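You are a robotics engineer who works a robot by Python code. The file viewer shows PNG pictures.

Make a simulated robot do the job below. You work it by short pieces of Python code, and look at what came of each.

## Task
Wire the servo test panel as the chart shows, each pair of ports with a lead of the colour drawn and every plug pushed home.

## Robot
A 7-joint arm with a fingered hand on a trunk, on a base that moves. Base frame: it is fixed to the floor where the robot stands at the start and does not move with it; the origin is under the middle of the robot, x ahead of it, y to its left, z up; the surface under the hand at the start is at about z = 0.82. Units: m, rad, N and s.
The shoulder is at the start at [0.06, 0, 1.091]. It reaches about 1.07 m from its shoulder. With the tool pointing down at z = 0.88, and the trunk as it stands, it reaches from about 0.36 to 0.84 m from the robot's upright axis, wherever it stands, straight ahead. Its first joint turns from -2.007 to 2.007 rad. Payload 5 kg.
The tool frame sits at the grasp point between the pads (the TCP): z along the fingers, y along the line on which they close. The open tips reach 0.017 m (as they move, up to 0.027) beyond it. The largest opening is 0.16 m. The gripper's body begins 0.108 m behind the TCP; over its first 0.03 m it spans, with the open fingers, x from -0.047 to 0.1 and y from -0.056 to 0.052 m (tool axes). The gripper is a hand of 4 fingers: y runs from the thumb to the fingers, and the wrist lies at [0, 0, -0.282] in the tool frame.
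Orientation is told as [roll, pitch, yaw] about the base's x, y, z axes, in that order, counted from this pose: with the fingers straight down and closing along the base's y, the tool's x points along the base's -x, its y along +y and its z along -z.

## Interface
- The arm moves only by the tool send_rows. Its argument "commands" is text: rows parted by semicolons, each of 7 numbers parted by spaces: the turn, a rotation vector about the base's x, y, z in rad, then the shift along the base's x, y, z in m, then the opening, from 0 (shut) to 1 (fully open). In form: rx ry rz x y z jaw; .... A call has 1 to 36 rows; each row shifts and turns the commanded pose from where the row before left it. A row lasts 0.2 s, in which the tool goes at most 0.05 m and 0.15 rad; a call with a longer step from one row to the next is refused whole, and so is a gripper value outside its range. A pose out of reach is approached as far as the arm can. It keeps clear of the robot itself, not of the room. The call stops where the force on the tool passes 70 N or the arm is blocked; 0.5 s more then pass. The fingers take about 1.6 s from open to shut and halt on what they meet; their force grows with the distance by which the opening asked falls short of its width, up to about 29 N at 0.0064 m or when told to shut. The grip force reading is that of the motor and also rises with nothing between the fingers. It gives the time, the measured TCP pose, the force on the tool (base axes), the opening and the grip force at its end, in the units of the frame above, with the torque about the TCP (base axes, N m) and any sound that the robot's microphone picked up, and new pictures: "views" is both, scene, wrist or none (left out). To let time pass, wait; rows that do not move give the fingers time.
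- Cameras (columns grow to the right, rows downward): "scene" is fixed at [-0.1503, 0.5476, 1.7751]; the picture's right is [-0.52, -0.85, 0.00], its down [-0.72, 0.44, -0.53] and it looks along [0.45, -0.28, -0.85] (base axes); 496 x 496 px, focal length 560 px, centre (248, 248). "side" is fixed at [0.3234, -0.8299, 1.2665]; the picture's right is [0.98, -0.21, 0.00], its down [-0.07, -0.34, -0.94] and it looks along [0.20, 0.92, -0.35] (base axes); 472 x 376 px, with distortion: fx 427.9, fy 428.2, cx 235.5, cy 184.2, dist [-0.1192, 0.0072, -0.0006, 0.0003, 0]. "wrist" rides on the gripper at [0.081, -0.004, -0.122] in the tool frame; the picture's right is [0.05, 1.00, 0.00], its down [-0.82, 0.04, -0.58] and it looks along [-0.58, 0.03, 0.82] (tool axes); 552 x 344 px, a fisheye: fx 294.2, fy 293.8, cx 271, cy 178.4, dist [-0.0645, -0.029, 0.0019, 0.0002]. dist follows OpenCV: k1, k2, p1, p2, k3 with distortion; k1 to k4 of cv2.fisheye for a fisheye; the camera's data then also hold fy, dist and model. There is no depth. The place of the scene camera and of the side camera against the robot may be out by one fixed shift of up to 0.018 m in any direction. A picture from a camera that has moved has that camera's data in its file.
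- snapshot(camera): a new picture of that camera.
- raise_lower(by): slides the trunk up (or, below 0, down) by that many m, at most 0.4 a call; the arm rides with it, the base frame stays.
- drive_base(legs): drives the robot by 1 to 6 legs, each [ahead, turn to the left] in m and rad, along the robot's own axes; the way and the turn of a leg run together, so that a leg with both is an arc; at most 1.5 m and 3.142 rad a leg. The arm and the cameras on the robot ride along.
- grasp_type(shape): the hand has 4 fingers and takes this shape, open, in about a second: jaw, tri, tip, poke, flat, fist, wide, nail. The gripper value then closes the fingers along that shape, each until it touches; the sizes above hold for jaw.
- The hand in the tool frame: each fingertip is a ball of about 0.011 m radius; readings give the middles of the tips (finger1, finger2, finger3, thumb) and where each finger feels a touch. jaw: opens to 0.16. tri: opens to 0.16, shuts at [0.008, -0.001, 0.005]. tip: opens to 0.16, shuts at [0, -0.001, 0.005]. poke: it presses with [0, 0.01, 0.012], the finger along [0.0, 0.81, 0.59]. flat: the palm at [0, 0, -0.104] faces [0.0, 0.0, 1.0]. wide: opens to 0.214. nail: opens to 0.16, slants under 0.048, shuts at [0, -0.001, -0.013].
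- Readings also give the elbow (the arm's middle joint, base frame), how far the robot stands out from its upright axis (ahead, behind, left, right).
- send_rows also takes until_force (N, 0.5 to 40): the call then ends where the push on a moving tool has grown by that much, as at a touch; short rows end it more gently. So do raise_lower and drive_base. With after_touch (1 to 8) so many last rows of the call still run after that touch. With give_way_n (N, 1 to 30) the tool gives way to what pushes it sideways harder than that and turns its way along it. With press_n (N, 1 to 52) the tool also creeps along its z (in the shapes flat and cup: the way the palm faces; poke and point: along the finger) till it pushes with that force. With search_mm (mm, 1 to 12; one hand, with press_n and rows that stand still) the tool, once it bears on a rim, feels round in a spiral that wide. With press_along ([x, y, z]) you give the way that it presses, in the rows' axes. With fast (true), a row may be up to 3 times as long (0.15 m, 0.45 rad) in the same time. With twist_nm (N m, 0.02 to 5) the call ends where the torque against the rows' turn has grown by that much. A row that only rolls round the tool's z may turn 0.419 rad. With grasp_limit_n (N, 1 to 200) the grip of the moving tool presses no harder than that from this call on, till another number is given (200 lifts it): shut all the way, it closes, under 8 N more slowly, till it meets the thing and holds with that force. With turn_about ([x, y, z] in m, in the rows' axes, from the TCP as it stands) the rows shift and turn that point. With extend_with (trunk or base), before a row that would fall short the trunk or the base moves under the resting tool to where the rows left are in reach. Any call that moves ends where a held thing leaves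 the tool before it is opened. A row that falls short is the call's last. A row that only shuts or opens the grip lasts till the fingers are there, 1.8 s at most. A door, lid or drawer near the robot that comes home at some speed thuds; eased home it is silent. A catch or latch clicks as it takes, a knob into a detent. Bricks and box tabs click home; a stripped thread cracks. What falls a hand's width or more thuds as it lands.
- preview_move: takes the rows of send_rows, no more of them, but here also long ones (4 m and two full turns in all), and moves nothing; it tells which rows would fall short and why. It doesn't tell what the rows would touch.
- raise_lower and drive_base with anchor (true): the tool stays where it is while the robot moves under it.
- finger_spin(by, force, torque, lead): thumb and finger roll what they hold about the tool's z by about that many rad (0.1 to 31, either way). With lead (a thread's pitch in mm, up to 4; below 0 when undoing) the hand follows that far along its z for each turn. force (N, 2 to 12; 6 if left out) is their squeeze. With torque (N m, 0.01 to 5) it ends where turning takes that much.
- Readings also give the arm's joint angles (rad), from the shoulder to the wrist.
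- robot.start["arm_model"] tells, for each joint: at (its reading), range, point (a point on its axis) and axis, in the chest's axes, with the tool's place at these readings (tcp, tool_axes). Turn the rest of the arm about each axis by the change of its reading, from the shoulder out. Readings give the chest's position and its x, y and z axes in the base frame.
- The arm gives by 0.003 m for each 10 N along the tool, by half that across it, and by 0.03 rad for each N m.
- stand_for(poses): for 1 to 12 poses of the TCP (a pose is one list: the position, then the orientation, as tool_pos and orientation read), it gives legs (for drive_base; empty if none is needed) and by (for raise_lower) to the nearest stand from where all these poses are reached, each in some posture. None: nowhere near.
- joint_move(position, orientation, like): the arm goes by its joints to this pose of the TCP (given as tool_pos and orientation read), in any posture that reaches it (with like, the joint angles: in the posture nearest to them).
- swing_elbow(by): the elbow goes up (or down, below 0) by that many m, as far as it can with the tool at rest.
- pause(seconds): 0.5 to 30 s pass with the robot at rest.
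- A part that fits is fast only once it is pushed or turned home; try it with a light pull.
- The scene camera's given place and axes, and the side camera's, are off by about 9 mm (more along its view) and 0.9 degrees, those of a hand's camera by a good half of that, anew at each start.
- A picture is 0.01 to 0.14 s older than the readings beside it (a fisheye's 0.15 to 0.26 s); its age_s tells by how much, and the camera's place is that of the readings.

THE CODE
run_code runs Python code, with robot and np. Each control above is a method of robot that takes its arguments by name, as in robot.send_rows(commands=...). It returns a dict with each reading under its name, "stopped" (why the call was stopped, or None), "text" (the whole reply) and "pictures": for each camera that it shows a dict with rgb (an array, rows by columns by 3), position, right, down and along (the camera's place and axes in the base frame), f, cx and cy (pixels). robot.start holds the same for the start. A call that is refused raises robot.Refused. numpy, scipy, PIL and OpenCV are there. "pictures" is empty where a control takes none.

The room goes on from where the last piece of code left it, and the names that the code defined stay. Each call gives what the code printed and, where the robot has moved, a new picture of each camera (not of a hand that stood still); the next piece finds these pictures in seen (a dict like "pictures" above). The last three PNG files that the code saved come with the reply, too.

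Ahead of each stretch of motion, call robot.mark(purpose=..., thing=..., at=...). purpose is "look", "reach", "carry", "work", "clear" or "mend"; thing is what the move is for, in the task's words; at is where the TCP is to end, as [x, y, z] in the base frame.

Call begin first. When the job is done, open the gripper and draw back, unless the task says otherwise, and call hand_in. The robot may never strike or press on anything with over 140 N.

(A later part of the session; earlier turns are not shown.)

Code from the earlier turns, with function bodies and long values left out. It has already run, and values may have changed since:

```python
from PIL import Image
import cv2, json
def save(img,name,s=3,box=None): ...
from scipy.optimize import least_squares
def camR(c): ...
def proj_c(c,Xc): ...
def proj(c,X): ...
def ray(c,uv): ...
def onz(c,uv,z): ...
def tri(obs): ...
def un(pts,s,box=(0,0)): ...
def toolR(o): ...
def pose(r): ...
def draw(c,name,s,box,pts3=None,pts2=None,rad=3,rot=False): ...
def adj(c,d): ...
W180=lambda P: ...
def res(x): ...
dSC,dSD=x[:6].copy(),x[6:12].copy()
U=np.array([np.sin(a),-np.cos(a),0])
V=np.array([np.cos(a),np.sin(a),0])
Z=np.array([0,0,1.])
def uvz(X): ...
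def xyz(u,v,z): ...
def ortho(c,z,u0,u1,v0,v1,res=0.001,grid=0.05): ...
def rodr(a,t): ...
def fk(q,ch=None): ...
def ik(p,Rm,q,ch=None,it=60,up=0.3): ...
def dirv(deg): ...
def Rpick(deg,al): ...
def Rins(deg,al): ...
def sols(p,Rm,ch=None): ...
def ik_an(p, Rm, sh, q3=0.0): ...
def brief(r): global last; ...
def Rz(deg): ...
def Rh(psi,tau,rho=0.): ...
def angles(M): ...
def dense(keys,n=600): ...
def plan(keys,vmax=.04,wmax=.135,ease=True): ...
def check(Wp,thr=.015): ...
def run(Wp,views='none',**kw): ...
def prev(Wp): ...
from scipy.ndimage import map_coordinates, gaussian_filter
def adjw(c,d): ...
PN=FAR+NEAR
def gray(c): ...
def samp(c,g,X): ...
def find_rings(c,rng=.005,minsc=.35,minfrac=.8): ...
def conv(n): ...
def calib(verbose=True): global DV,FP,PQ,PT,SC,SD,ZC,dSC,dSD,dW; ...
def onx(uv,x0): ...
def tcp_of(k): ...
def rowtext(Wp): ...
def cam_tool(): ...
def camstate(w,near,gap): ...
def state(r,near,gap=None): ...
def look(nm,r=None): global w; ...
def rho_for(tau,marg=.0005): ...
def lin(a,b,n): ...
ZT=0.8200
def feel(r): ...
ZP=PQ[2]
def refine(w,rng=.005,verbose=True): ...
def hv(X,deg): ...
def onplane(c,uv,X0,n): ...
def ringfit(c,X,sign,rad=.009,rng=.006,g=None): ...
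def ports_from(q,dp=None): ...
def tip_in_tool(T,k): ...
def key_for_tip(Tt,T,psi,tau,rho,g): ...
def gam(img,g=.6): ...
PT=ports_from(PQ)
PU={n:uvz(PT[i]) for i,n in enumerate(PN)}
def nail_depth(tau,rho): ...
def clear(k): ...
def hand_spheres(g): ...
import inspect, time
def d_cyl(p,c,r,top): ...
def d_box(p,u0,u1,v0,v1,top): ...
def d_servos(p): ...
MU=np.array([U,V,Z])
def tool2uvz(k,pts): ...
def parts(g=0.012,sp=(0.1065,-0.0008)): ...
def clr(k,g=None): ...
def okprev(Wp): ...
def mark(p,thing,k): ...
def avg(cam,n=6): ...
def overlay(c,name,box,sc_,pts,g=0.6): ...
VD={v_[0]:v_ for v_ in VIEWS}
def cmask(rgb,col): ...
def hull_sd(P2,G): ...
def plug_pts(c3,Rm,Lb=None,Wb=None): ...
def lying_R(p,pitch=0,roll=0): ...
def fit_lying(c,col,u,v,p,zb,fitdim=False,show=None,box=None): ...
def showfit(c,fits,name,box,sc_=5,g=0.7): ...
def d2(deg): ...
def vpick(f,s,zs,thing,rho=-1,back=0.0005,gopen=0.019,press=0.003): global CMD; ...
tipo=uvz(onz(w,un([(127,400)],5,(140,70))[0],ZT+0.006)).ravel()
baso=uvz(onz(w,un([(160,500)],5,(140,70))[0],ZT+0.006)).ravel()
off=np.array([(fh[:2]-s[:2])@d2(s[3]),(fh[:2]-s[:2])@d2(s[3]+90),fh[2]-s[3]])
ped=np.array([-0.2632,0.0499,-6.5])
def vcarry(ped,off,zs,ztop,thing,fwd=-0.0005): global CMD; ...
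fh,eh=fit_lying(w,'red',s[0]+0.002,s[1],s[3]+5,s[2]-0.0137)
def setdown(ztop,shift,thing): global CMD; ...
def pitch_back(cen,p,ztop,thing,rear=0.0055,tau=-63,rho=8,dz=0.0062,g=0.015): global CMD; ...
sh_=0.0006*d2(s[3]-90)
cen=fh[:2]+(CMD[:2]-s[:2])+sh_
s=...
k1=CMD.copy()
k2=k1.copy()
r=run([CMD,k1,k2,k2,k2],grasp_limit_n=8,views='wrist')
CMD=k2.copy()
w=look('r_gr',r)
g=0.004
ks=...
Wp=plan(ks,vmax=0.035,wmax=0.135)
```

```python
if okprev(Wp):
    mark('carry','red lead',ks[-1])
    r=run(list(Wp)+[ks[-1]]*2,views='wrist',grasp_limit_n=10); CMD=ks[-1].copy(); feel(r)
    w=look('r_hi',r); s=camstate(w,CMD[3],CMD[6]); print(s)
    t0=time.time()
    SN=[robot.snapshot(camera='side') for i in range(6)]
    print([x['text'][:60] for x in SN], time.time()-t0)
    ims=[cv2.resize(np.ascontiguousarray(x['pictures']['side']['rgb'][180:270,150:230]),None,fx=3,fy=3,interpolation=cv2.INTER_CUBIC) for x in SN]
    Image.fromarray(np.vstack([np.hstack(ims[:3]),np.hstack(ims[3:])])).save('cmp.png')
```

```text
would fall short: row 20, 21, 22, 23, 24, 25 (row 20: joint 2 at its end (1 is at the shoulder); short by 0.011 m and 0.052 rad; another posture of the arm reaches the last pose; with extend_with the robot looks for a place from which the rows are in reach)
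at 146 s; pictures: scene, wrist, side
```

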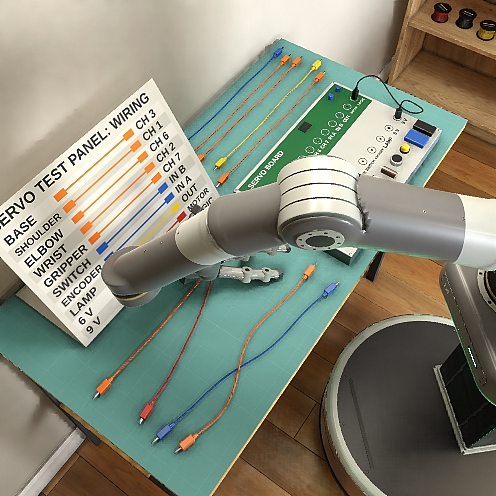

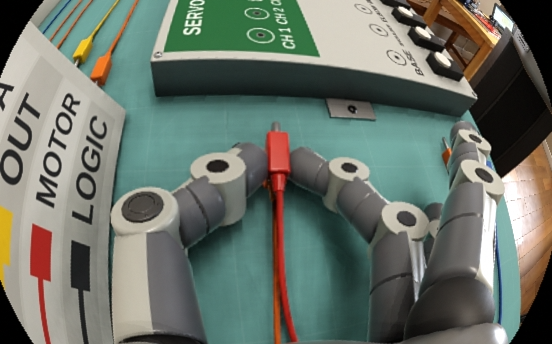

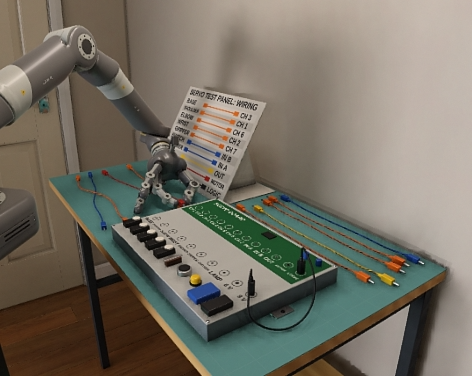

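```python
ks=[CMD,np.array([CMD[0],CMD[1]-0.003,ZT+0.05,-8,-62,8,g]),
 np.array([-0.30,0.02,1.02,-30,-42,5,g]),
 np.array([-0.29,-0.02,1.20,-70,-25,2,g]),
 np.array([-0.20,-0.07,1.27,-110,-15,2,g]),
 np.array([-0.075,-0.112,1.27,-130,-12,2,g])]
Wp=plan(ks,vmax=0.035,wmax=0.135); print(len(Wp)); check(Wp,0.015)
if okprev(Wp):
    mark('carry','red lead',ks[-1])
    r=run(list(Wp)+[ks[-1]]*2,views='wrist',grasp_limit_n=10); CMD=ks[-1].copy(); feel(r)
    w=look('r_hi',r); s=camstate(w,CMD[3],CMD[6]); print(s)
    t0=time.time()
    SN=[robot.snapshot(camera='side') for i in range(6)]
    print([x['text'][:60] for x in SN], time.time()-t0)
    ims=[cv2.resize(np.ascontiguousarray(x['pictures']['side']['rgb'][180:270,150:230]),None,fx=3,fy=3,interpolation=cv2.INTER_CUBIC) for x in SN]
    Image.fromarray(np.vstack([np.hstack(ims[:3]),np.hstack(ims[3:])])).save('cmp.png')
```

```text
24
rows 23 tight: {'fing/table': (8, 0), 'thumb/table': (4, 0), 'thd/table': (10, 0), 'sp3/table': (-7, 0), 'sp3d/table': (3, 0)}
every row is in reach
t=150.7 uvz=[-0.0748 -0.1114  1.2752] F(uvz)=[ 0.3  0.4 -0.1] gap=0.0119 gf=9.8 q=[ 0.48 -0.09 -0.58  1.56 -0.79  2.32 -2.02] stop=None
['moment: [0.0, 0.02, -0.03]', 'fingertips: [[0.0305, 0.0953, 0.0047], [0.0, 0.0129, 0.0047], [-0.0297, 0.0951, 0.0057], [-0.0002, -0.0164, 0.0031]]', 'touch: [-, [-0.0005, 0.0047, 0.0038], -, [-0.002, -0.0064, 0.0032]]', "joints allow a turn about the tool's z of: [5.061, -1.047]"]
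[  -0.077    -0.1105    1.2713 -130.1015  -12.1548    1.7024    0.004 ]
['taken', 'taken', 'taken', 'taken', 'taken', 'taken'] 4.945765733718872
at 151 s; pictures: scene, wrist, side, cmp.png
```

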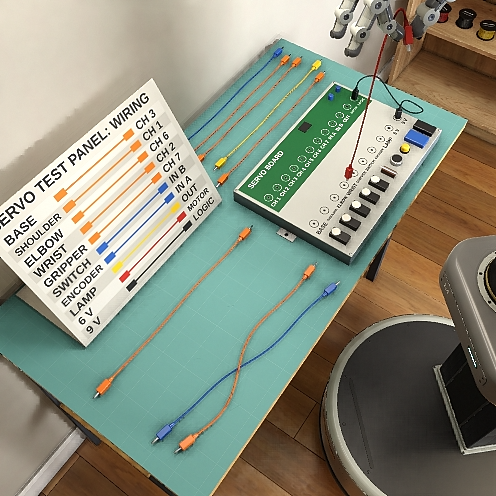

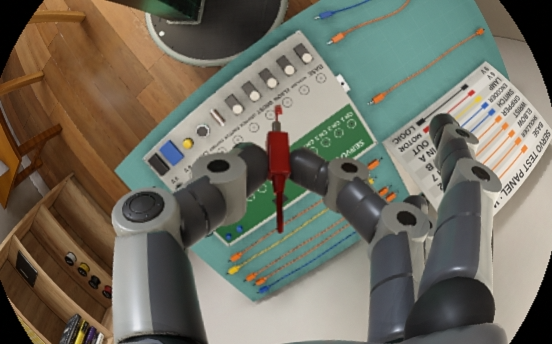

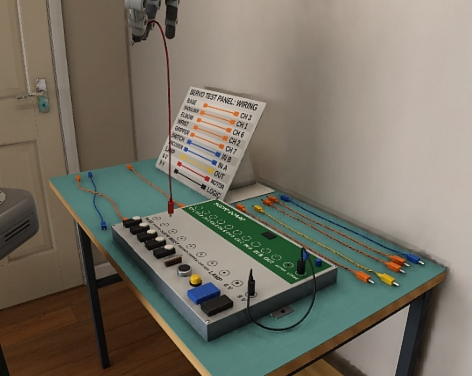

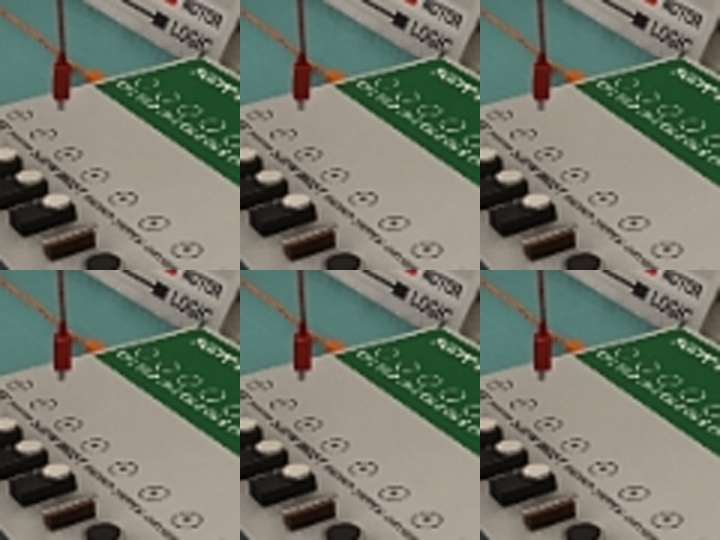

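```python
sdp=adj(avg('side',6),dSD); scp=adj(avg('scene',6),dSC)
def hang_R(roll,a=0,b=0):
    # plug axis down; a: tip toward +u (deg), b: tip toward +v
    ax=np.array([np.tan(np.radians(a)),np.tan(np.radians(b)),-1.0]); ax/=np.linalg.norm(ax)
    y=np.array([np.cos(np.radians(roll)),np.sin(np.radians(roll)),0]); y-=ax*(y@ax); y/=np.linalg.norm(y)
    return MU.T@np.c_[ax,y,np.cross(ax,y)]
def centroid(c,col,px,rad=9,thr=0.45):
    m=cmask(c['rgb'],col); x0_,y0_=int(px[0]),int(px[1]); sub=m[y0_-rad:y0_+rad+1,x0_-rad:x0_+rad+1]
    lo=np.percentile(sub,30); hi=sub.max(); ww=np.clip((sub-lo)/(hi-lo)-0.3,0,None)
    gy,gx=np.mgrid[-rad:rad+1,-rad:rad+1]; return np.array([x0_+(ww*gx).sum()/ww.sum(),y0_+(ww*gy).sum()/ww.sum()])
ca=centroid(sdp,'red',(171,207),7); cb=centroid(scp,'red',(349,173),7); print(ca,cb)
Xb=tri([(sdp,ca),(scp,cb)]); print(uvz(Xb), proj(sdp,Xb),proj(scp,Xb), uvz(Xb)-s[:3])
overlay(sdp,'sd.png',(150,185,195,230),14,[Xb,Xb-0.022*Z],0.8)
overlay(scp,'sc.png',(327,150,372,195),14,[Xb,Xb-0.022*Z],0.9)
overlay(w,'w.png',(250,85,310,145),10,[Xb,Xb-0.022*Z],0.8)
```

```text
[174.6871 208.3387] [353.6792 168.5051]
[-0.0573 -0.0718  0.9249] [[173.4244 209.1167]] [[352.8067 167.3019]] [ 0.0197  0.0388 -0.3463]
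at 154 s; pictures: sd.png, sc.png, w.png
```

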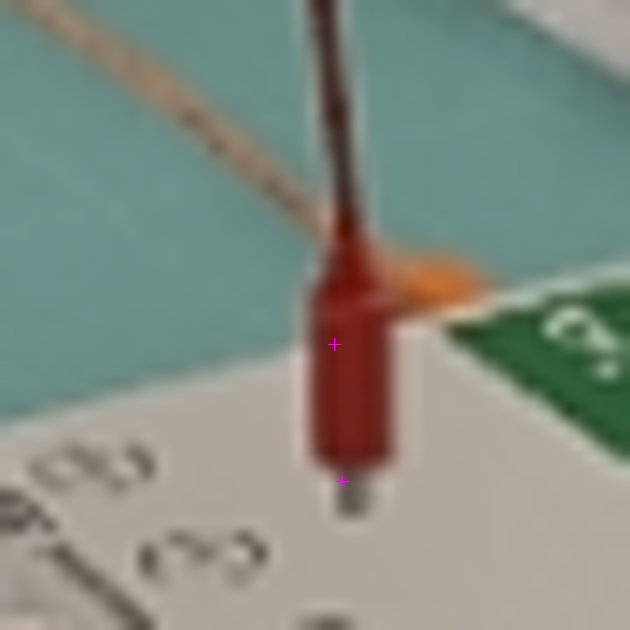

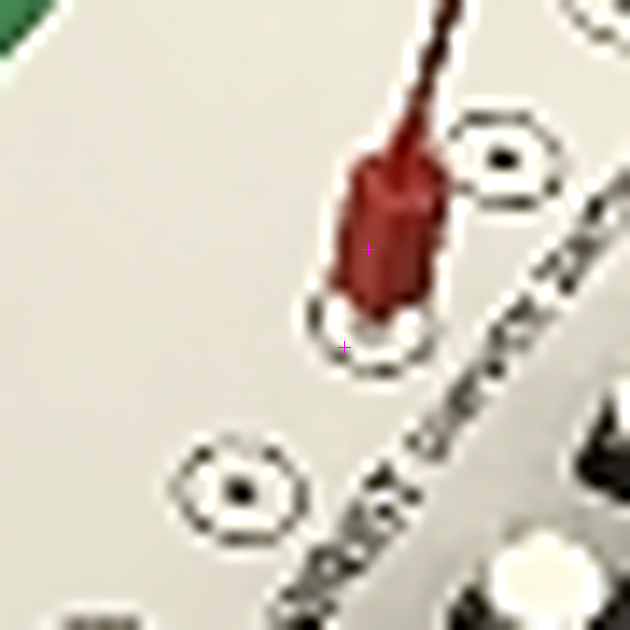

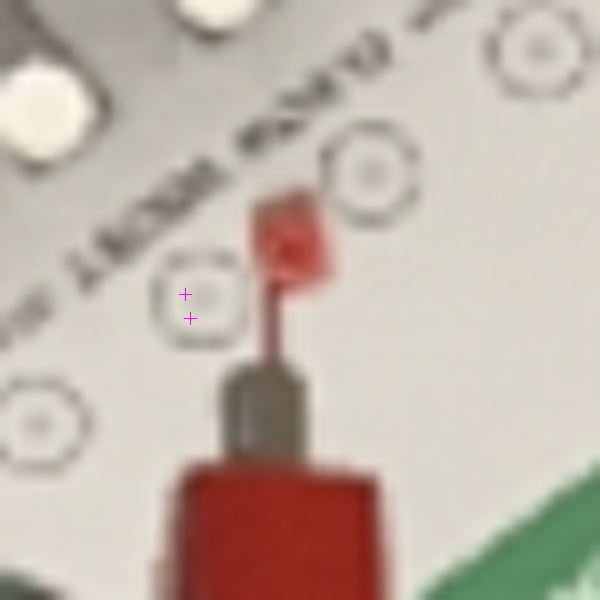

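```python
out=[]
for i in range(8):
    x=robot.snapshot(camera='side'); c=x['pictures']['side']
    out.append(centroid(c,'red',(173,209),7)); time.sleep(0.2)
print(np.round(out,2)); print({k_:v_ for k_,v_ in c.items() if k_!='rgb'})
```

```text
[[175.06 209.9 ]
 [175.04 209.92]
 [175.04 209.94]
 [175.04 209.92]
 [175.07 209.9 ]
 [175.04 209.94]
 [175.05 209.95]
 [175.03 209.89]]
{'position': array([ 0.3234, -0.8299,  1.2665]), 'right': array([ 0.9773, -0.2117,  0.    ]), 'down': array([-0.0737, -0.3402, -0.9375]), 'along': array([ 0.1985,  0.9162, -0.3481]), 'f': 427.9, 'cx': 235.5, 'cy': 184.2, 'fy': 428.2, 'dist': array([-0.1192,  0.0072, -0.0006,  0.0003,  0.    ]), 'model': 'radial', 'age_s': 0.071}
at 155 s; pictures: none, as the robot has not moved
```

```python
print(state(VD['highK'][1],-220))
P6=PU['6V']; print(P6)
kt=np.array([P6[0]-0.028,P6[1],ZP+0.365+0.03,-180,27,2,0.003])
def smooth(a,b,n):
    t=np.linspace(0,1,n+1); sfun=t-np.sin(2*np.pi*t)/(2*np.pi)
    return [a+(b-a)*x for x in sfun]
Wp=smooth(CMD,kt,16)
check(Wp,0.015)
if okprev(Wp):
    mark('carry','red lead, hanging plug to 6V',kt)
    r=run(list(Wp)+[kt]*2,views='wrist',grasp_limit_n=16); CMD=kt.copy(); feel(r)
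```

```text
[  -0.1018    0.0412    1.2786 -150.3352    9.9695    0.2257    0.0119]
[ 0.1514 -0.0597  0.8565]
rows 16 tight: {}
every row is in reach
t=158.7 uvz=[ 0.1217 -0.0601  1.2564] F(uvz)=[ 0.5  0.1 -0.6] gap=0.0112 gf=16.2 q=[ 0.62 -0.06 -0.52  1.66 -0.95  1.61 -0.79] stop=None
['moment: [0.02, -0.02, -0.03]', 'fingertips: [[0.0301, 0.0951, 0.0051], [0.0, 0.0129, 0.0047], [-0.0297, 0.0951, 0.0057], [0.0009, -0.0158, 0.003]]', 'touch: [-, [-0.0008, 0.0064, 0.0039], -, [-0.0006, -0.0055, 0.0043]]', "joints allow a turn about the tool's z of: [3.665, -2.094]"]
at 159 s; pictures: scene, wrist, side
```

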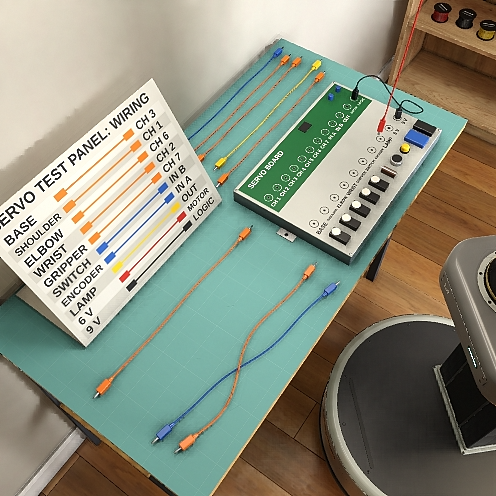

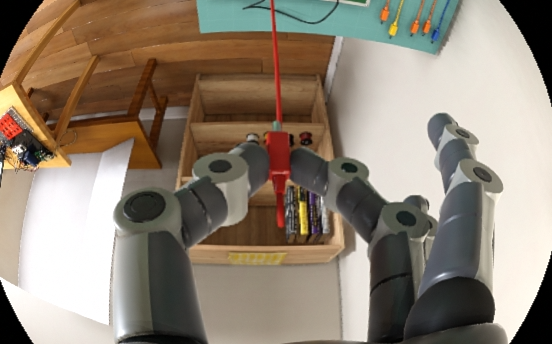

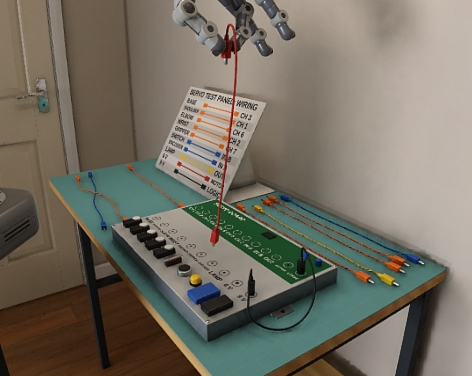

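```python
def settle(col,X,cam='side',tol=0.06,maxn=14):
    dd=dSD if cam=='side' else dSC; hist=[]
    for i in range(maxn):
        c=adj(robot.snapshot(camera=cam)['pictures'][cam],dd); px=proj(c,X)[0]
        p1=centroid(c,col,px,12); hist.append(centroid(c,col,p1,8))
        if len(hist)>=3 and np.ptp(np.array(hist[-3:]),axis=0).max()<tol: break
        time.sleep(0.3)
    return np.array(hist)
X0=xyz(P6[0],P6[1],ZP+0.065)
print(np.round(settle('red',X0),2))
sdp=adj(avg('side',3),dSD); scp=adj(avg('scene',3),dSC)
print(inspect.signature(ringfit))
for c in (sdp,scp):
    for n_ in ['LAMP','6V','ENCODER','MOTOR','OUT']:
        X=PT[PN.index(n_)]
        try:
            o=ringfit(c,X,-1 if PN.index(n_)>=12 else 1); print(n_,o,proj(c,X)[0])
        except Exception as e: print(e)
```

```text
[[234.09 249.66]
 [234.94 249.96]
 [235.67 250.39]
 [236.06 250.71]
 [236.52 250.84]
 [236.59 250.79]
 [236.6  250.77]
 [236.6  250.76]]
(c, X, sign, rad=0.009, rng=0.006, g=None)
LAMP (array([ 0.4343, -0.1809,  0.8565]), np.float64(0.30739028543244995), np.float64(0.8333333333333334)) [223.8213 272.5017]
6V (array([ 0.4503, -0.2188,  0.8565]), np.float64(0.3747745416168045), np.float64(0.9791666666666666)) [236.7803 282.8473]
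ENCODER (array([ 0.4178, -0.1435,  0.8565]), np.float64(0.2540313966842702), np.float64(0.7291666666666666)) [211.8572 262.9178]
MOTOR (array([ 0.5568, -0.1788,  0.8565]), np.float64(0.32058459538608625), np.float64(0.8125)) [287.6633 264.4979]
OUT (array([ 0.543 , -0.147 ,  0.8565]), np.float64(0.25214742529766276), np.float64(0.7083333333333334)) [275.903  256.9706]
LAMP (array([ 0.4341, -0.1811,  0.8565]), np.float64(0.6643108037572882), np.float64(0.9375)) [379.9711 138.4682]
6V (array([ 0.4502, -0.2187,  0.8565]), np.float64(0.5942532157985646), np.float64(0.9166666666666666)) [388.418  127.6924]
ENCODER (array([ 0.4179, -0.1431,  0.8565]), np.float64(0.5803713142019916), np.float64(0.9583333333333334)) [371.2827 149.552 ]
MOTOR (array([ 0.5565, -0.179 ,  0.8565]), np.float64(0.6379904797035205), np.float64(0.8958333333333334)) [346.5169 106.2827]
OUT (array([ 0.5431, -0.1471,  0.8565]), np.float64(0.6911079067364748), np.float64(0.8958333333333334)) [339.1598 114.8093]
at 163 s; pictures: none, as the robot has not moved
```

```python
def fit_hang(cams,col,c0,roll0=0,verbose=True):
    x=np.r_[np.array(c0)*1000,roll0,0,0]
    for sig in (2.0,1.0,0.8):
        data=[]
        for c in cams:
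            m=cmask(c['rgb'],col); b_,rl=plug_pts(xyz(*(x[:3]/1000)),hang_R(*x[3:6])); q=proj(c,b_)
            pad=2+2*sig; x0_,y0_=np.floor(q.min(0)-pad).astype(int); x1_,y1_=np.ceil(q.max(0)+pad).astype(int)
            gx,gy=np.meshgrid(np.arange(x0_,x1_+1),np.arange(y0_,y1_+1)); G=np.c_[gx.ravel(),gy.ravel()].astype(float)
            mm=gaussian_filter(m,max(sig-0.8,0.01))[gy,gx].ravel(); keep=hull_sd(q,G)<pad; G=G[keep]; mm=mm[keep]
            lo=np.percentile(mm,30); hi=np.percentile(mm,93); mm=np.clip((mm-lo)/(hi-lo),0,1); mm=np.clip((mm-0.05)/0.85,0,1)
            data.append((c,G,mm))
        def rs(y):
            Rm=hang_R(*y[3:6]); c3=xyz(*(y[:3]/1000)); b_,rl=plug_pts(c3,Rm); out=[]
            cd=np.array([c3+Rm@np.array([xx,0.0018*np.cos(t),0.0018*np.sin(t)]) for xx in(-0.02,-0.04) for t in np.linspace(0,6.28,6,endpoint=False)])
            for c,G,mm in data:
                d=np.minimum(np.minimum(hull_sd(proj(c,b_),G),hull_sd(proj(c,rl),G)),hull_sd(proj(c,cd),G))
                out.append(1/(1+np.exp(np.clip(d/(0.55*sig),-30,30)))-mm)
            return np.r_[np.concatenate(out),y[4]*0.08,y[5]*0.08]
        best=None
        for r0 in ([x[3]] if sig!=1.0 else [10,35,60,85]):
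            y0=x.copy(); y0[3]=r0
            so=least_squares(rs,y0,loss='soft_l1',f_scale=0.3,x_scale=[1,1,1,20,3,3])
            if best is None or so.cost<best.cost: best=so
        x=best.x
    c3=xyz(*(x[:3]/1000)); Rm=hang_R(*x[3:6])
    if verbose: print('centre',np.round(x[:3],1),'roll,a,b',np.round(x[3:],1),'rms',round(float(np.sqrt(np.mean(best.fun**2))),3))
    return c3,Rm
def showhang(cams,c3,Rm,port,name,pin=0.010,half=20,sc_=10):
    ims=[]
    for c in cams:
        q=proj(c,c3+Rm[:,0]*0.012)[0]; box=[int(q[0])-half,int(q[1])-half,int(q[0])+half,int(q[1])+half]
        im=cv2.resize(np.ascontiguousarray(gam(c['rgb'],0.8)[box[1]:box[3],box[0]:box[2]]),None,fx=sc_,fy=sc_,interpolation=cv2.INTER_CUBIC)
        b_,_=plug_pts(c3,Rm); f=lambda P_:((proj(c,P_)-box[:2]+.5)*sc_).astype(np.int32)
        cv2.polylines(im,[cv2.convexHull(f(b_))],True,(0,255,255),1)
        cv2.drawMarker(im,tuple(map(int,f(c3+Rm[:,0]*(0.012+pin))[0])),(0,0,255),cv2.MARKER_CROSS,9,1)
        cv2.drawMarker(im,tuple(map(int,f(port)[0])),(255,0,255),cv2.MARKER_CROSS,9,1)
        ims.append(im)
    Image.fromarray(np.hstack(ims)).save(name)
ca=centroid(sdp,'red',(236.6,250.8),8); cb=centroid(scp,'red',centroid(scp,'red',proj(scp,X0)[0],12),7)
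Xb=uvz(tri([(sdp,ca),(scp,cb)])); print(Xb)
c3,Rm=fit_hang([sdp,scp],'red',Xb)
tipB=uvz(c3+Rm[:,0]*0.022); print('tip',tipB,'err',tipB-P6, 'rel pinch',tipB-CMD[:3])
showhang([sdp,scp],c3,Rm,PT[PN.index('6V')],'h.png',half=26,sc_=9)
```

```text
[ 0.1461 -0.0563  0.9169]
centre [145.5 -56.5 915.6] roll,a,b [16.9 -3.4 -1.4] rms 0.142
tip [ 0.1442 -0.057   0.8937] err [-0.0072  0.0027  0.0372] rel pinch [ 0.0208  0.0027 -0.3578]
at 163 s; pictures: h.png
```

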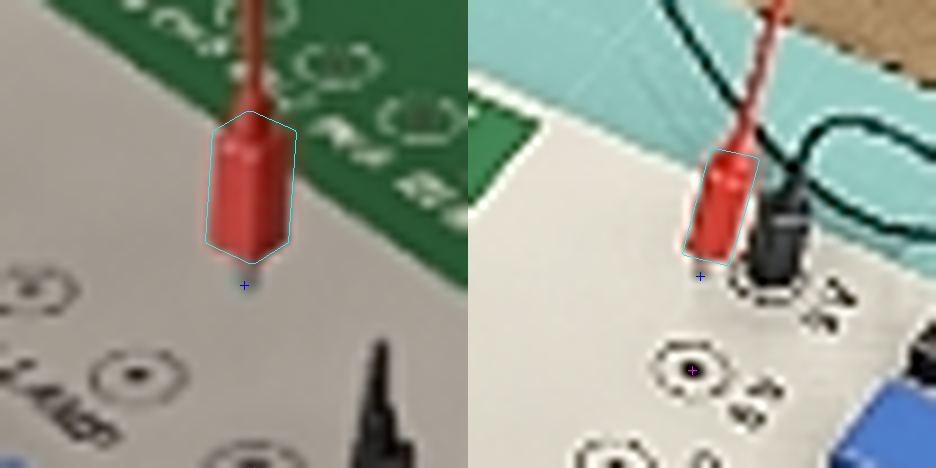

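```python
import re as _re
TP=[0.5]
def fit_hang2(cams,col,c0):
    c3,Rm=fit_hang(cams,col,c0,verbose=True)
    return c3,Rm
def measure_hang(col,X,pin,port,name='h.png',n=3):
    hs=settle(col,X)
    sdp=adj(avg('side',n),dSD); scp=adj(avg('scene',n),dSC)
    ca=centroid(sdp,col,hs[-1],8); cb=centroid(scp,col,centroid(scp,col,proj(scp,X)[0],7),7)
    Xb=uvz(tri([(sdp,ca),(scp,cb)]))
    c3,Rm=fit_hang([sdp,scp],col,Xb)
    ax=Rm[:,0]*0.35+0.65*(-Z); ax/=np.linalg.norm(ax)
    tip=uvz(c3+ax*(0.012+pin)); Rv=Rm.copy(); Rv[:,0]=ax
    print('settle',len(hs),np.round(np.ptp(hs[-3:],axis=0),2),'tip err mm',np.round((tip-uvz(port))*1000,1))
    showhang([sdp,scp],c3,Rv,port,name,pin=pin,half=20,sc_=12)
    return tip-uvz(port),c3
kt=CMD.copy(); kt[:3]+=[0.0062,-0.0032,-0.032]
mark('carry','red lead, hanging plug to 6V',kt)
r=run(smooth(CMD,kt,12)+[kt]); CMD=kt.copy()
err,c3=measure_hang('red',xyz(P6[0],P6[1],ZP+0.027),0.010,PT[PN.index('6V')])
```

```text
t=165.8 uvz=[ 0.1274 -0.0644  1.2246] F(uvz)=[ 0.6 -0.3  0. ] gap=0.0112 gf=16.1 q=[ 0.63 -0.07 -0.52  1.74 -0.92  1.51 -0.73] stop=None
centre [152.8 -58.3 884.4] roll,a,b [43.9 -1.8 -1.8] rms 0.152
settle 3 [0.03 0.04] tip err mm [1.2 1.1 6. ]
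at 166 s; pictures: scene, wrist, side, h.png
```

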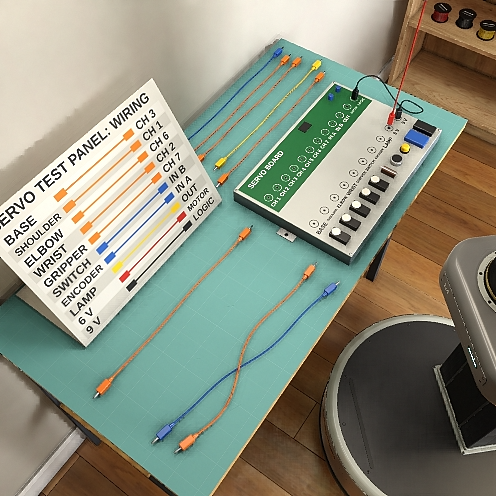

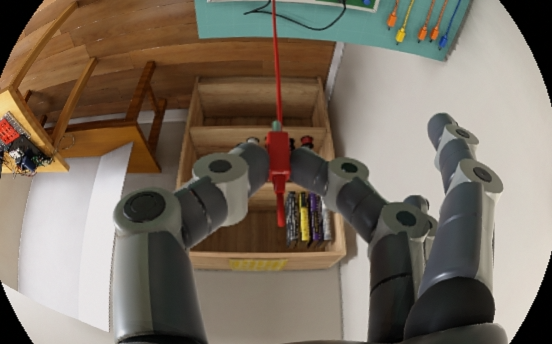

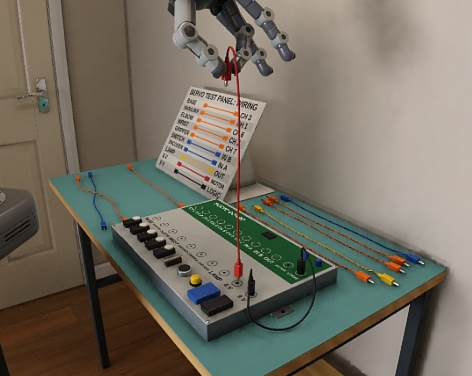

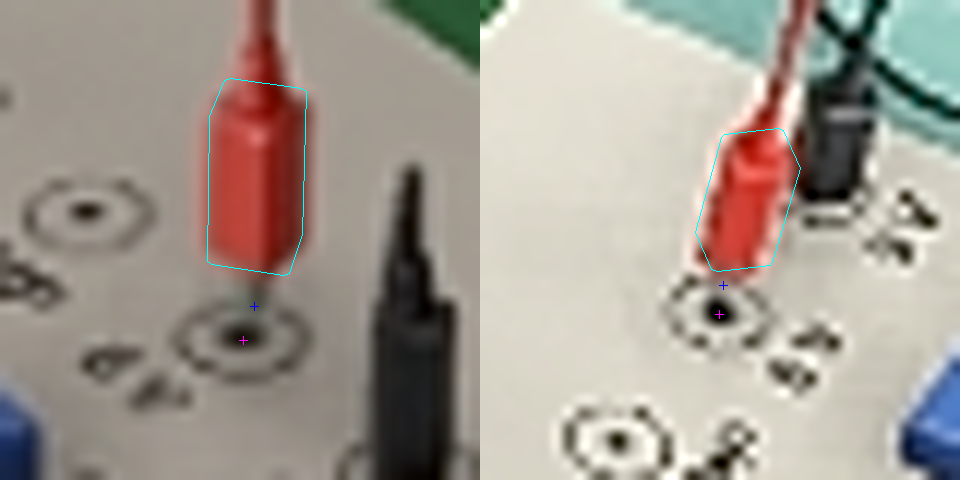

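```python
kt=CMD.copy(); kt[:3]+=[-0.0015,-0.0012,-0.0035]
r=run(list(lin(CMD,kt,6))); CMD=kt.copy()
err,c3=measure_hang('red',xyz(P6[0],P6[1],ZP+0.025),0.010,PT[PN.index('6V')])
```

```text
t=167.3 uvz=[ 0.1264 -0.0644  1.2204] F(uvz)=[-0.1  0.9 -0.6] gap=0.0112 gf=16.4 q=[ 0.63 -0.07 -0.52  1.75 -0.92  1.5  -0.72] stop=None
centre [154.5 -59.6 880.4] roll,a,b [14.8 -5.   0.3] rms 0.151
settle 5 [0.01 0.02] tip err mm [2.5 0.1 2. ]
at 168 s; pictures: scene, wrist, side, h.png
```

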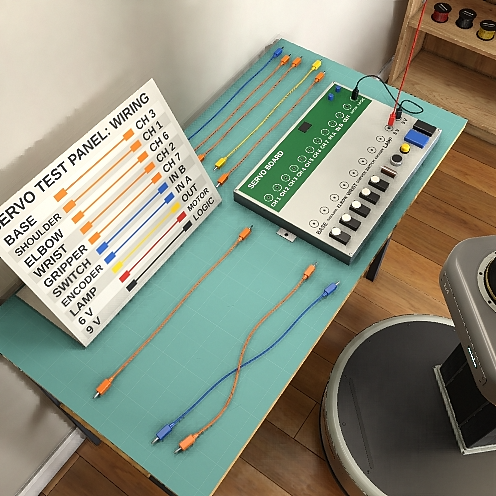

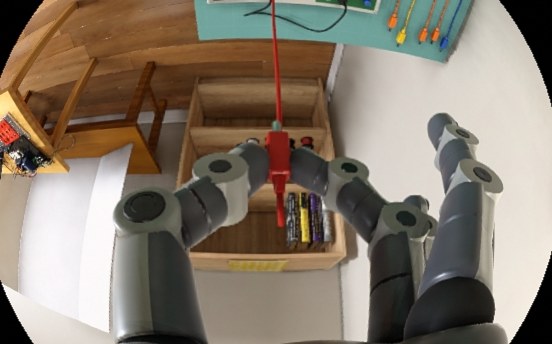

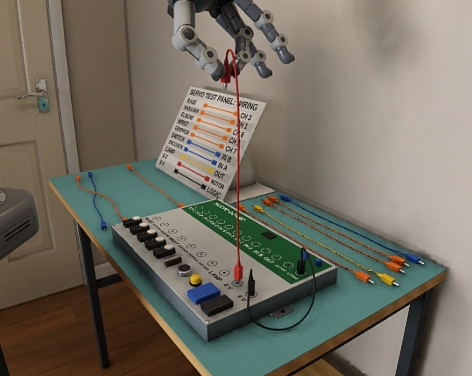

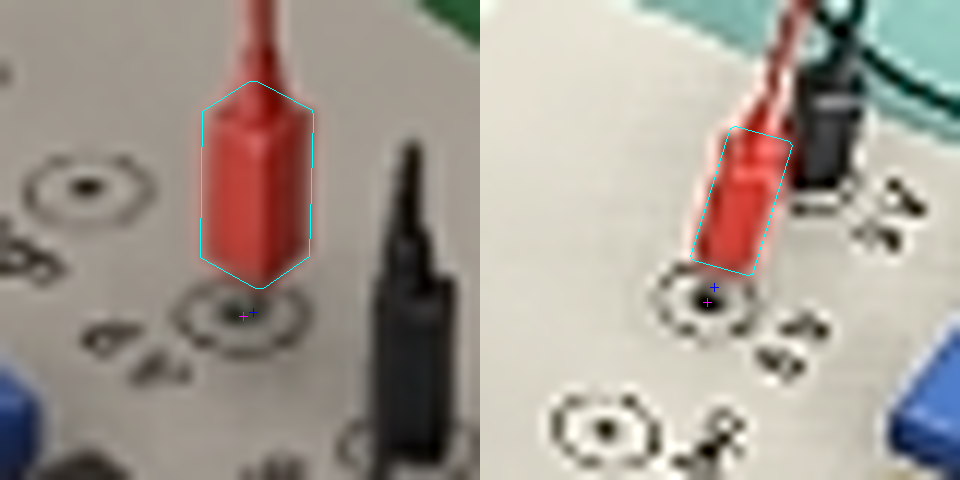

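```python
kt=CMD.copy(); kt[:3]+=[-0.0022,-0.0007,0.0]
r=run(list(lin(CMD,kt,6))); CMD=kt.copy(); print(r['joint angles'])
err,c3=measure_hang('red',xyz(P6[0],P6[1],ZP+0.025),0.010,PT[PN.index('6V')])
```

```text
t=169.2 uvz=[ 0.1246 -0.0655  1.222 ] F(uvz)=[-0.3  0.9  0.1] gap=0.0112 gf=16.5 q=[ 0.63 -0.08 -0.52  1.76 -0.92  1.5  -0.72] stop=None
[0.628, -0.08, -0.52, 1.759, -0.922, 1.504, -0.716]
centre [155.4 -61.2 881.3] roll,a,b [129.9  -6.3   1.7] rms 0.142
settle 4 [0.01 0.01] tip err mm [ 3.2 -1.2  2.8]
at 170 s; pictures: scene, wrist, side, h.png
```

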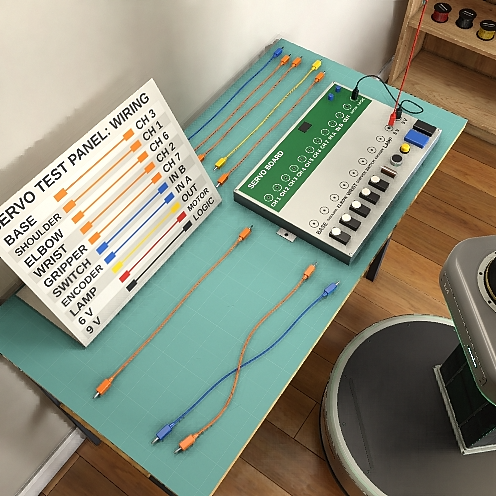

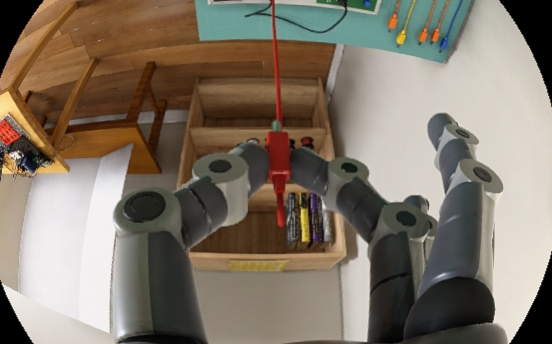

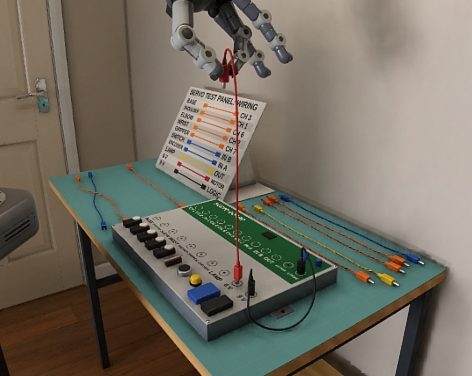

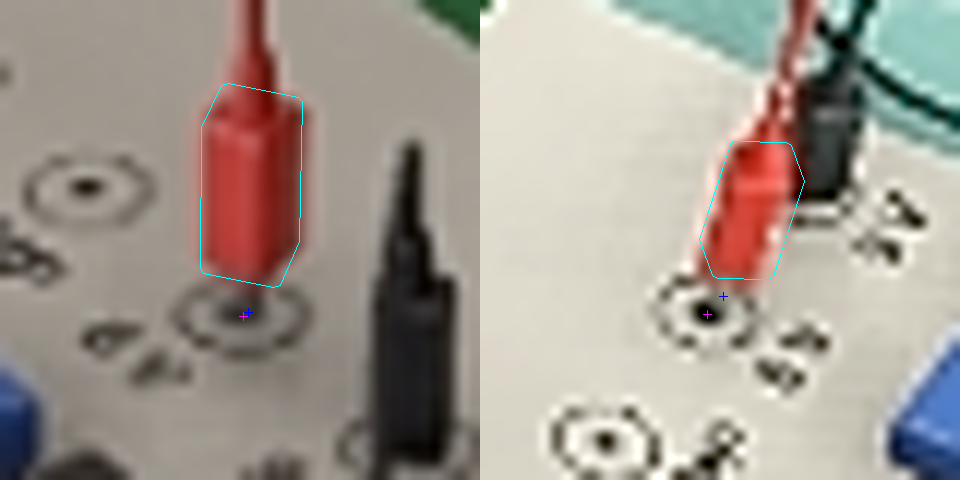

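```python
def avgf(cam,n=6):
    ims=[robot.snapshot(camera=cam)['pictures'][cam] for i in range(n)]
    c=dict(ims[-1]); c['rgb']=np.mean([i['rgb'].astype(float) for i in ims],0); return c
sdp=adj(avgf('side',6),dSD); scp=adj(avgf('scene',6),dSC)
def lum(c): return c['rgb']@np.array([0.299,0.587,0.114])
def rectify(c,P0_,half=0.02,z0=-0.006,z1=0.05,res=0.0001,ch=None):
    d=P0_-c['position']; n_=np.array([d[0],d[1],0]); n_/=np.linalg.norm(n_); e=np.array([n_[1],-n_[0],0])
    xs=np.arange(-half,half,res); zs=np.arange(z1,z0,-res); gx,gz=np.meshgrid(xs,zs)
    q=proj(c,(P0_+gx[...,None]*e+gz[...,None]*Z).reshape(-1,3)).reshape(gx.shape+(2,))
    img=c['rgb'] if ch is None else ch
    if img.ndim==3: out=np.stack([map_coordinates(img[...,i].astype(float),[q[...,1],q[...,0]],order=3) for i in range(3)],-1)
    else: out=map_coordinates(img,[q[...,1],q[...,0]],order=3)
    return out,xs,zs,np.array([e@U,e@V])
H6=PT[PN.index('6V')]
ims=[]
for c in (sdp,scp):
    Y,xs,zs,e=rectify(c,H6,ch=lum(c)); print(e)
    im=np.clip((Y-Y.min())/(Y.max()-Y.min())*255,0,255).astype(np.uint8); im=np.dstack([im]*3).copy()
    im[::6,len(xs)//2]=(255,0,255)
    for zz in (0,0.01,0.02,0.03,0.04): im[np.argmin(abs(zs-zz)),::8]=(255,0,255)
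    ims.append(im)
Image.fromarray(np.hstack(ims)).save('h.png')
```

```text
[0.5743 0.8186]
[ 0.2751 -0.9614]
at 170 s; pictures: h.png
```

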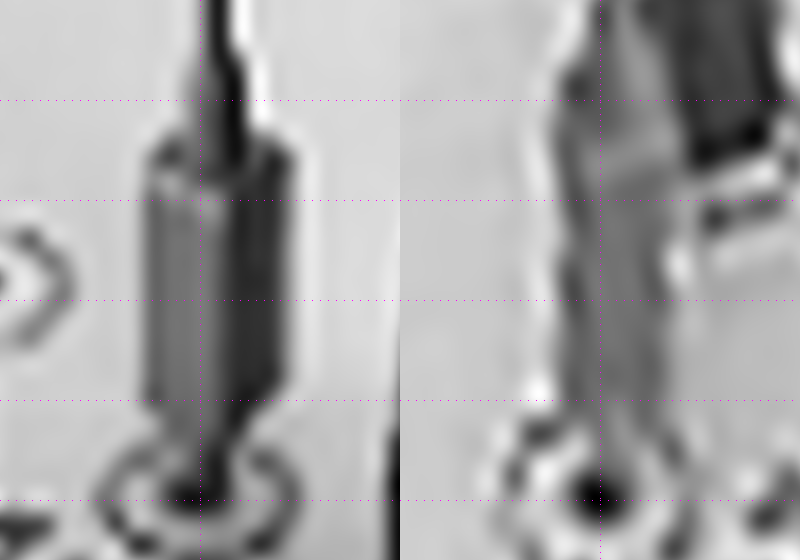

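```python
def edge_off(c,P0_,z0,z1,guess=0.0,wmin=0.0095,wmax=0.0185):
    Y,xs,zs,e=rectify(c,P0_,half=0.02,z0=z0,z1=z1,ch=lum(c)); pr=Y.mean(0); gr=np.abs(np.gradient(gaussian_filter(pr,3)))
    best=None
    for i in range(5,len(xs)-5):
        if gr[i]<gr[i-1] or gr[i]<gr[i+1]: continue
        for j in range(i+1,len(xs)-5):
            if gr[j]<gr[j-1] or gr[j]<gr[j+1]: continue
            wd=xs[j]-xs[i]; md=(xs[j]+xs[i])/2
            if wmin<wd<wmax and abs(md-guess)<0.006:
                sc__=min(gr[i],gr[j])
                if best is None or sc__>best[0]: best=(sc__,md,wd)
    return best[1],best[2],e
def hang_view(P0_,zb,name='h.png',n=4,z1=0.05):
    sdp=adj(avgf('side',n),dSD); scp=adj(avgf('scene',n),dSC); A_=[];b_=[];ims=[]
    for c,(za,zc) in ((sdp,(0.004,0.016)),(scp,(0.004,0.014))):
        try:
            md,wd,e=edge_off(c,P0_,zb+za,zb+zc); A_.append(e); b_.append(md); print('off %.1f width %.1f'%(md*1000,wd*1000),np.round(e,2))
        except Exception as ex: print('no edges')
        Y,xs,zs,e=rectify(c,P0_,ch=lum(c),z1=z1,res=0.000125)
        im=np.clip((Y-Y.min())/(Y.max()-Y.min())*255,0,255).astype(np.uint8); im=np.dstack([im]*3).copy()
        im[::6,len(xs)//2]=(255,0,255)
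        for zz in np.arange(0,z1-0.001,0.01): im[np.argmin(abs(zs-zz)),::8]=(255,0,255)
        ims.append(im)
    Image.fromarray(np.hstack(ims)).save(name)
    if len(b_)==2:
        d=np.linalg.solve(A_,b_); print('du,dv mm',np.round(d*1000,1)); return d
print(hang_view(H6,0.011))
kt=CMD.copy(); kt[:3]+=[-0.003,0.0003,0.001]
r=run(list(lin(CMD,kt,6))); CMD=kt.copy(); time.sleep(1.5)
d=hang_view(H6,0.012)
```

```text
off 1.4 width 14.5 [0.57 0.82]
off 1.2 width 11.1 [ 0.28 -0.96]
du,dv mm [ 3.1 -0.4]
[ 0.0031 -0.0004]
t=170.9 uvz=[ 0.1213 -0.0656  1.2229] F(uvz)=[ 0.4 -0.4 -1. ] gap=0.0112 gf=15.5 q=[ 0.62 -0.08 -0.52  1.76 -0.93  1.51 -0.71] stop=None
off 0.1 width 15.0 [0.57 0.82]
off 1.4 width 11.3 [ 0.28 -0.96]
du,dv mm [ 1.7 -1. ]
at 171 s; pictures: scene, wrist, side, h.png
```

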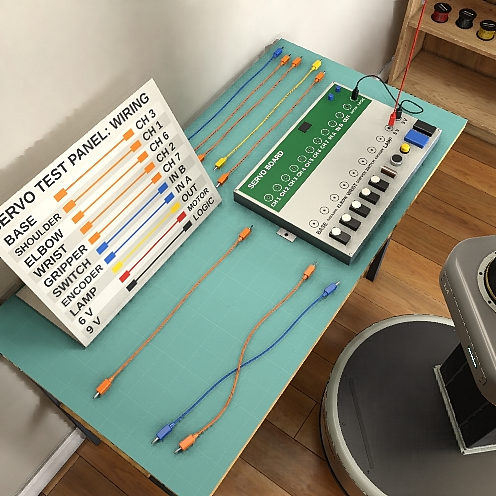

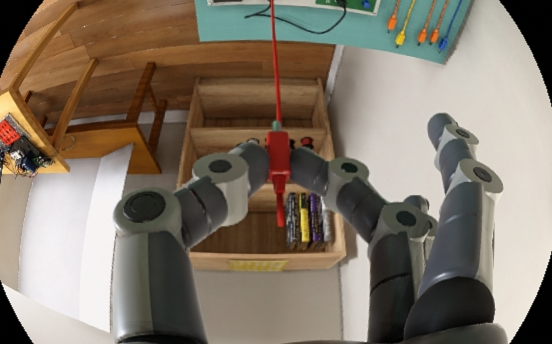

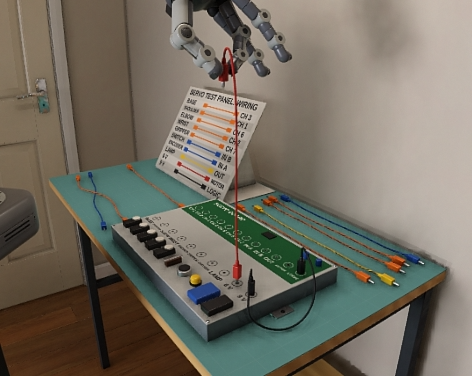

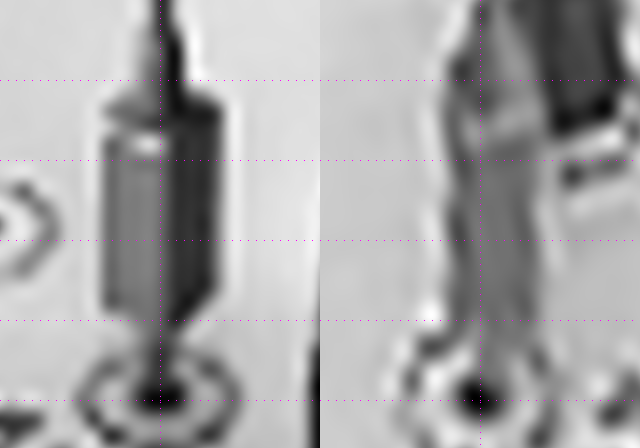

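```python
def cord_off(c,col,P0_,zs_=np.arange(0.015,0.20,0.02),dz=0.02):
    m=cmask(c['rgb'],col); out=[]
    for z0 in zs_:
        Y,xs,zs,e=rectify(c,P0_,half=0.014,z0=z0,z1=z0+dz,res=0.0002,ch=m); pr=Y.mean(0)
        i=pr.argmax(); base=np.percentile(pr,25); ww=np.clip(pr-base-0.35*(pr[i]-base),0,None)
        out.append((ww*xs).sum()/ww.sum())
    return np.array(out),e
sdp=adj(avgf('side',4),dSD); scp=adj(avgf('scene',4),dSC)
for c in (sdp,scp):
    o,e=cord_off(c,'red',H6); print(np.round(o*1000,1),np.round(e,2))
    o=ringfit(dict(c,rgb=np.clip(c['rgb'],0,255).astype(np.uint8)),PT[PN.index('LAMP')],-1); print(np.round((uvz(o[0])-PU['LAMP'])*1000,2))
```

```text
[-0.1  0.5 -0.6 -1.4 -1.6 -1.5  1.6 -1.5 -1.5 -1.3] [0.57 0.82]
[-0.1  0.2  0. ]
[ 1.7  2.6  1.8  0.8  0.7  0.6  0.6  0.6  0.5 -0.1] [ 0.28 -0.96]
[-0.05 -0.05  0.  ]
at 171 s; pictures: none, as the robot has not moved
```

```python
kt=CMD.copy(); kt[:3]+=[-0.0016,0.0016,0.0]
r=run(list(lin(CMD,kt,3))); CMD=kt.copy(); time.sleep(1.5)
d=hang_view(H6,0.012)
sdp=adj(avgf('side',3),dSD); scp=adj(avgf('scene',3),dSC)
for c in (sdp,scp):
    o,e=cord_off(c,'red',H6); print(np.round(o*1000,1))
```

```text
t=172.1 uvz=[ 0.1199 -0.0635  1.2231] F(uvz)=[ 0.6 -0.1 -0.2] gap=0.0112 gf=16.0 q=[ 0.62 -0.08 -0.51  1.75 -0.92  1.51 -0.71] stop=None
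off -0.3 width 14.2 [0.57 0.82]
off 1.1 width 11.5 [ 0.28 -0.96]
du,dv mm [ 0.8 -1. ]
[-0.4  0.3 -0.8 -1.4 -1.6 -1.3  2.  -1.3 -1.2 -1. ]
[ 1.4  1.5  0.5  0.1 -0.2 -0.5 -0.5 -0.8 -1.2 -1.7]
at 172 s; pictures: scene, wrist, side, h.png
```

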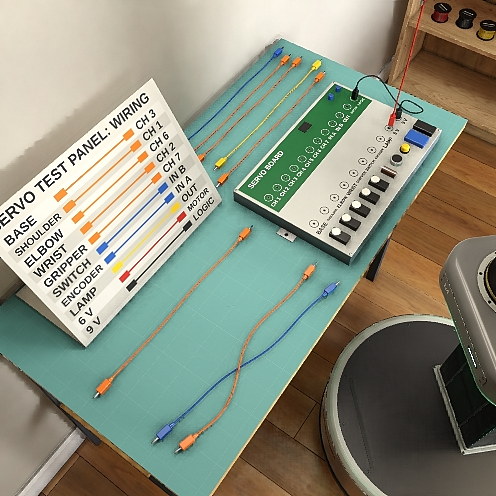

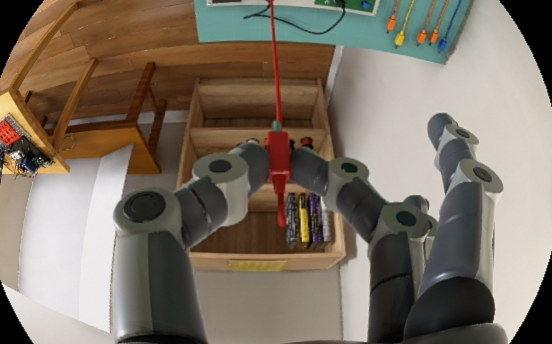

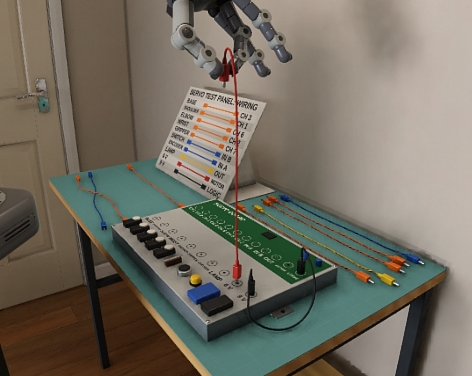

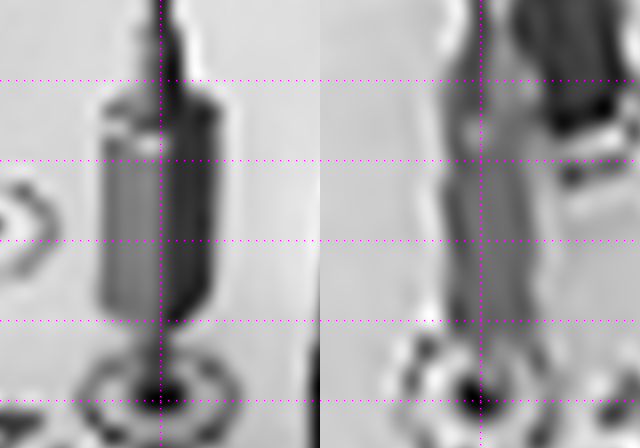

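```python
kt=CMD.copy(); kt[:3]+=[-0.0003,0.0005,-0.009]
mark('carry','red lead, hanging plug into 6V',kt)
r=run(list(lin(CMD,kt,5))); CMD=kt.copy(); time.sleep(1.0)
d=hang_view(H6,0.007)
```

```text
t=173.5 uvz=[ 0.1193 -0.0635  1.2138] F(uvz)=[ 0.2 -0.2 -0.6] gap=0.0112 gf=15.6 q=[ 0.62 -0.08 -0.52  1.78 -0.92  1.49 -0.69] stop=None
off -4.9 width 15.7 [0.57 0.82]
off -0.2 width 16.9 [ 0.28 -0.96]
du,dv mm [-6.2 -1.6]
at 174 s; pictures: scene, wrist, side, h.png
```

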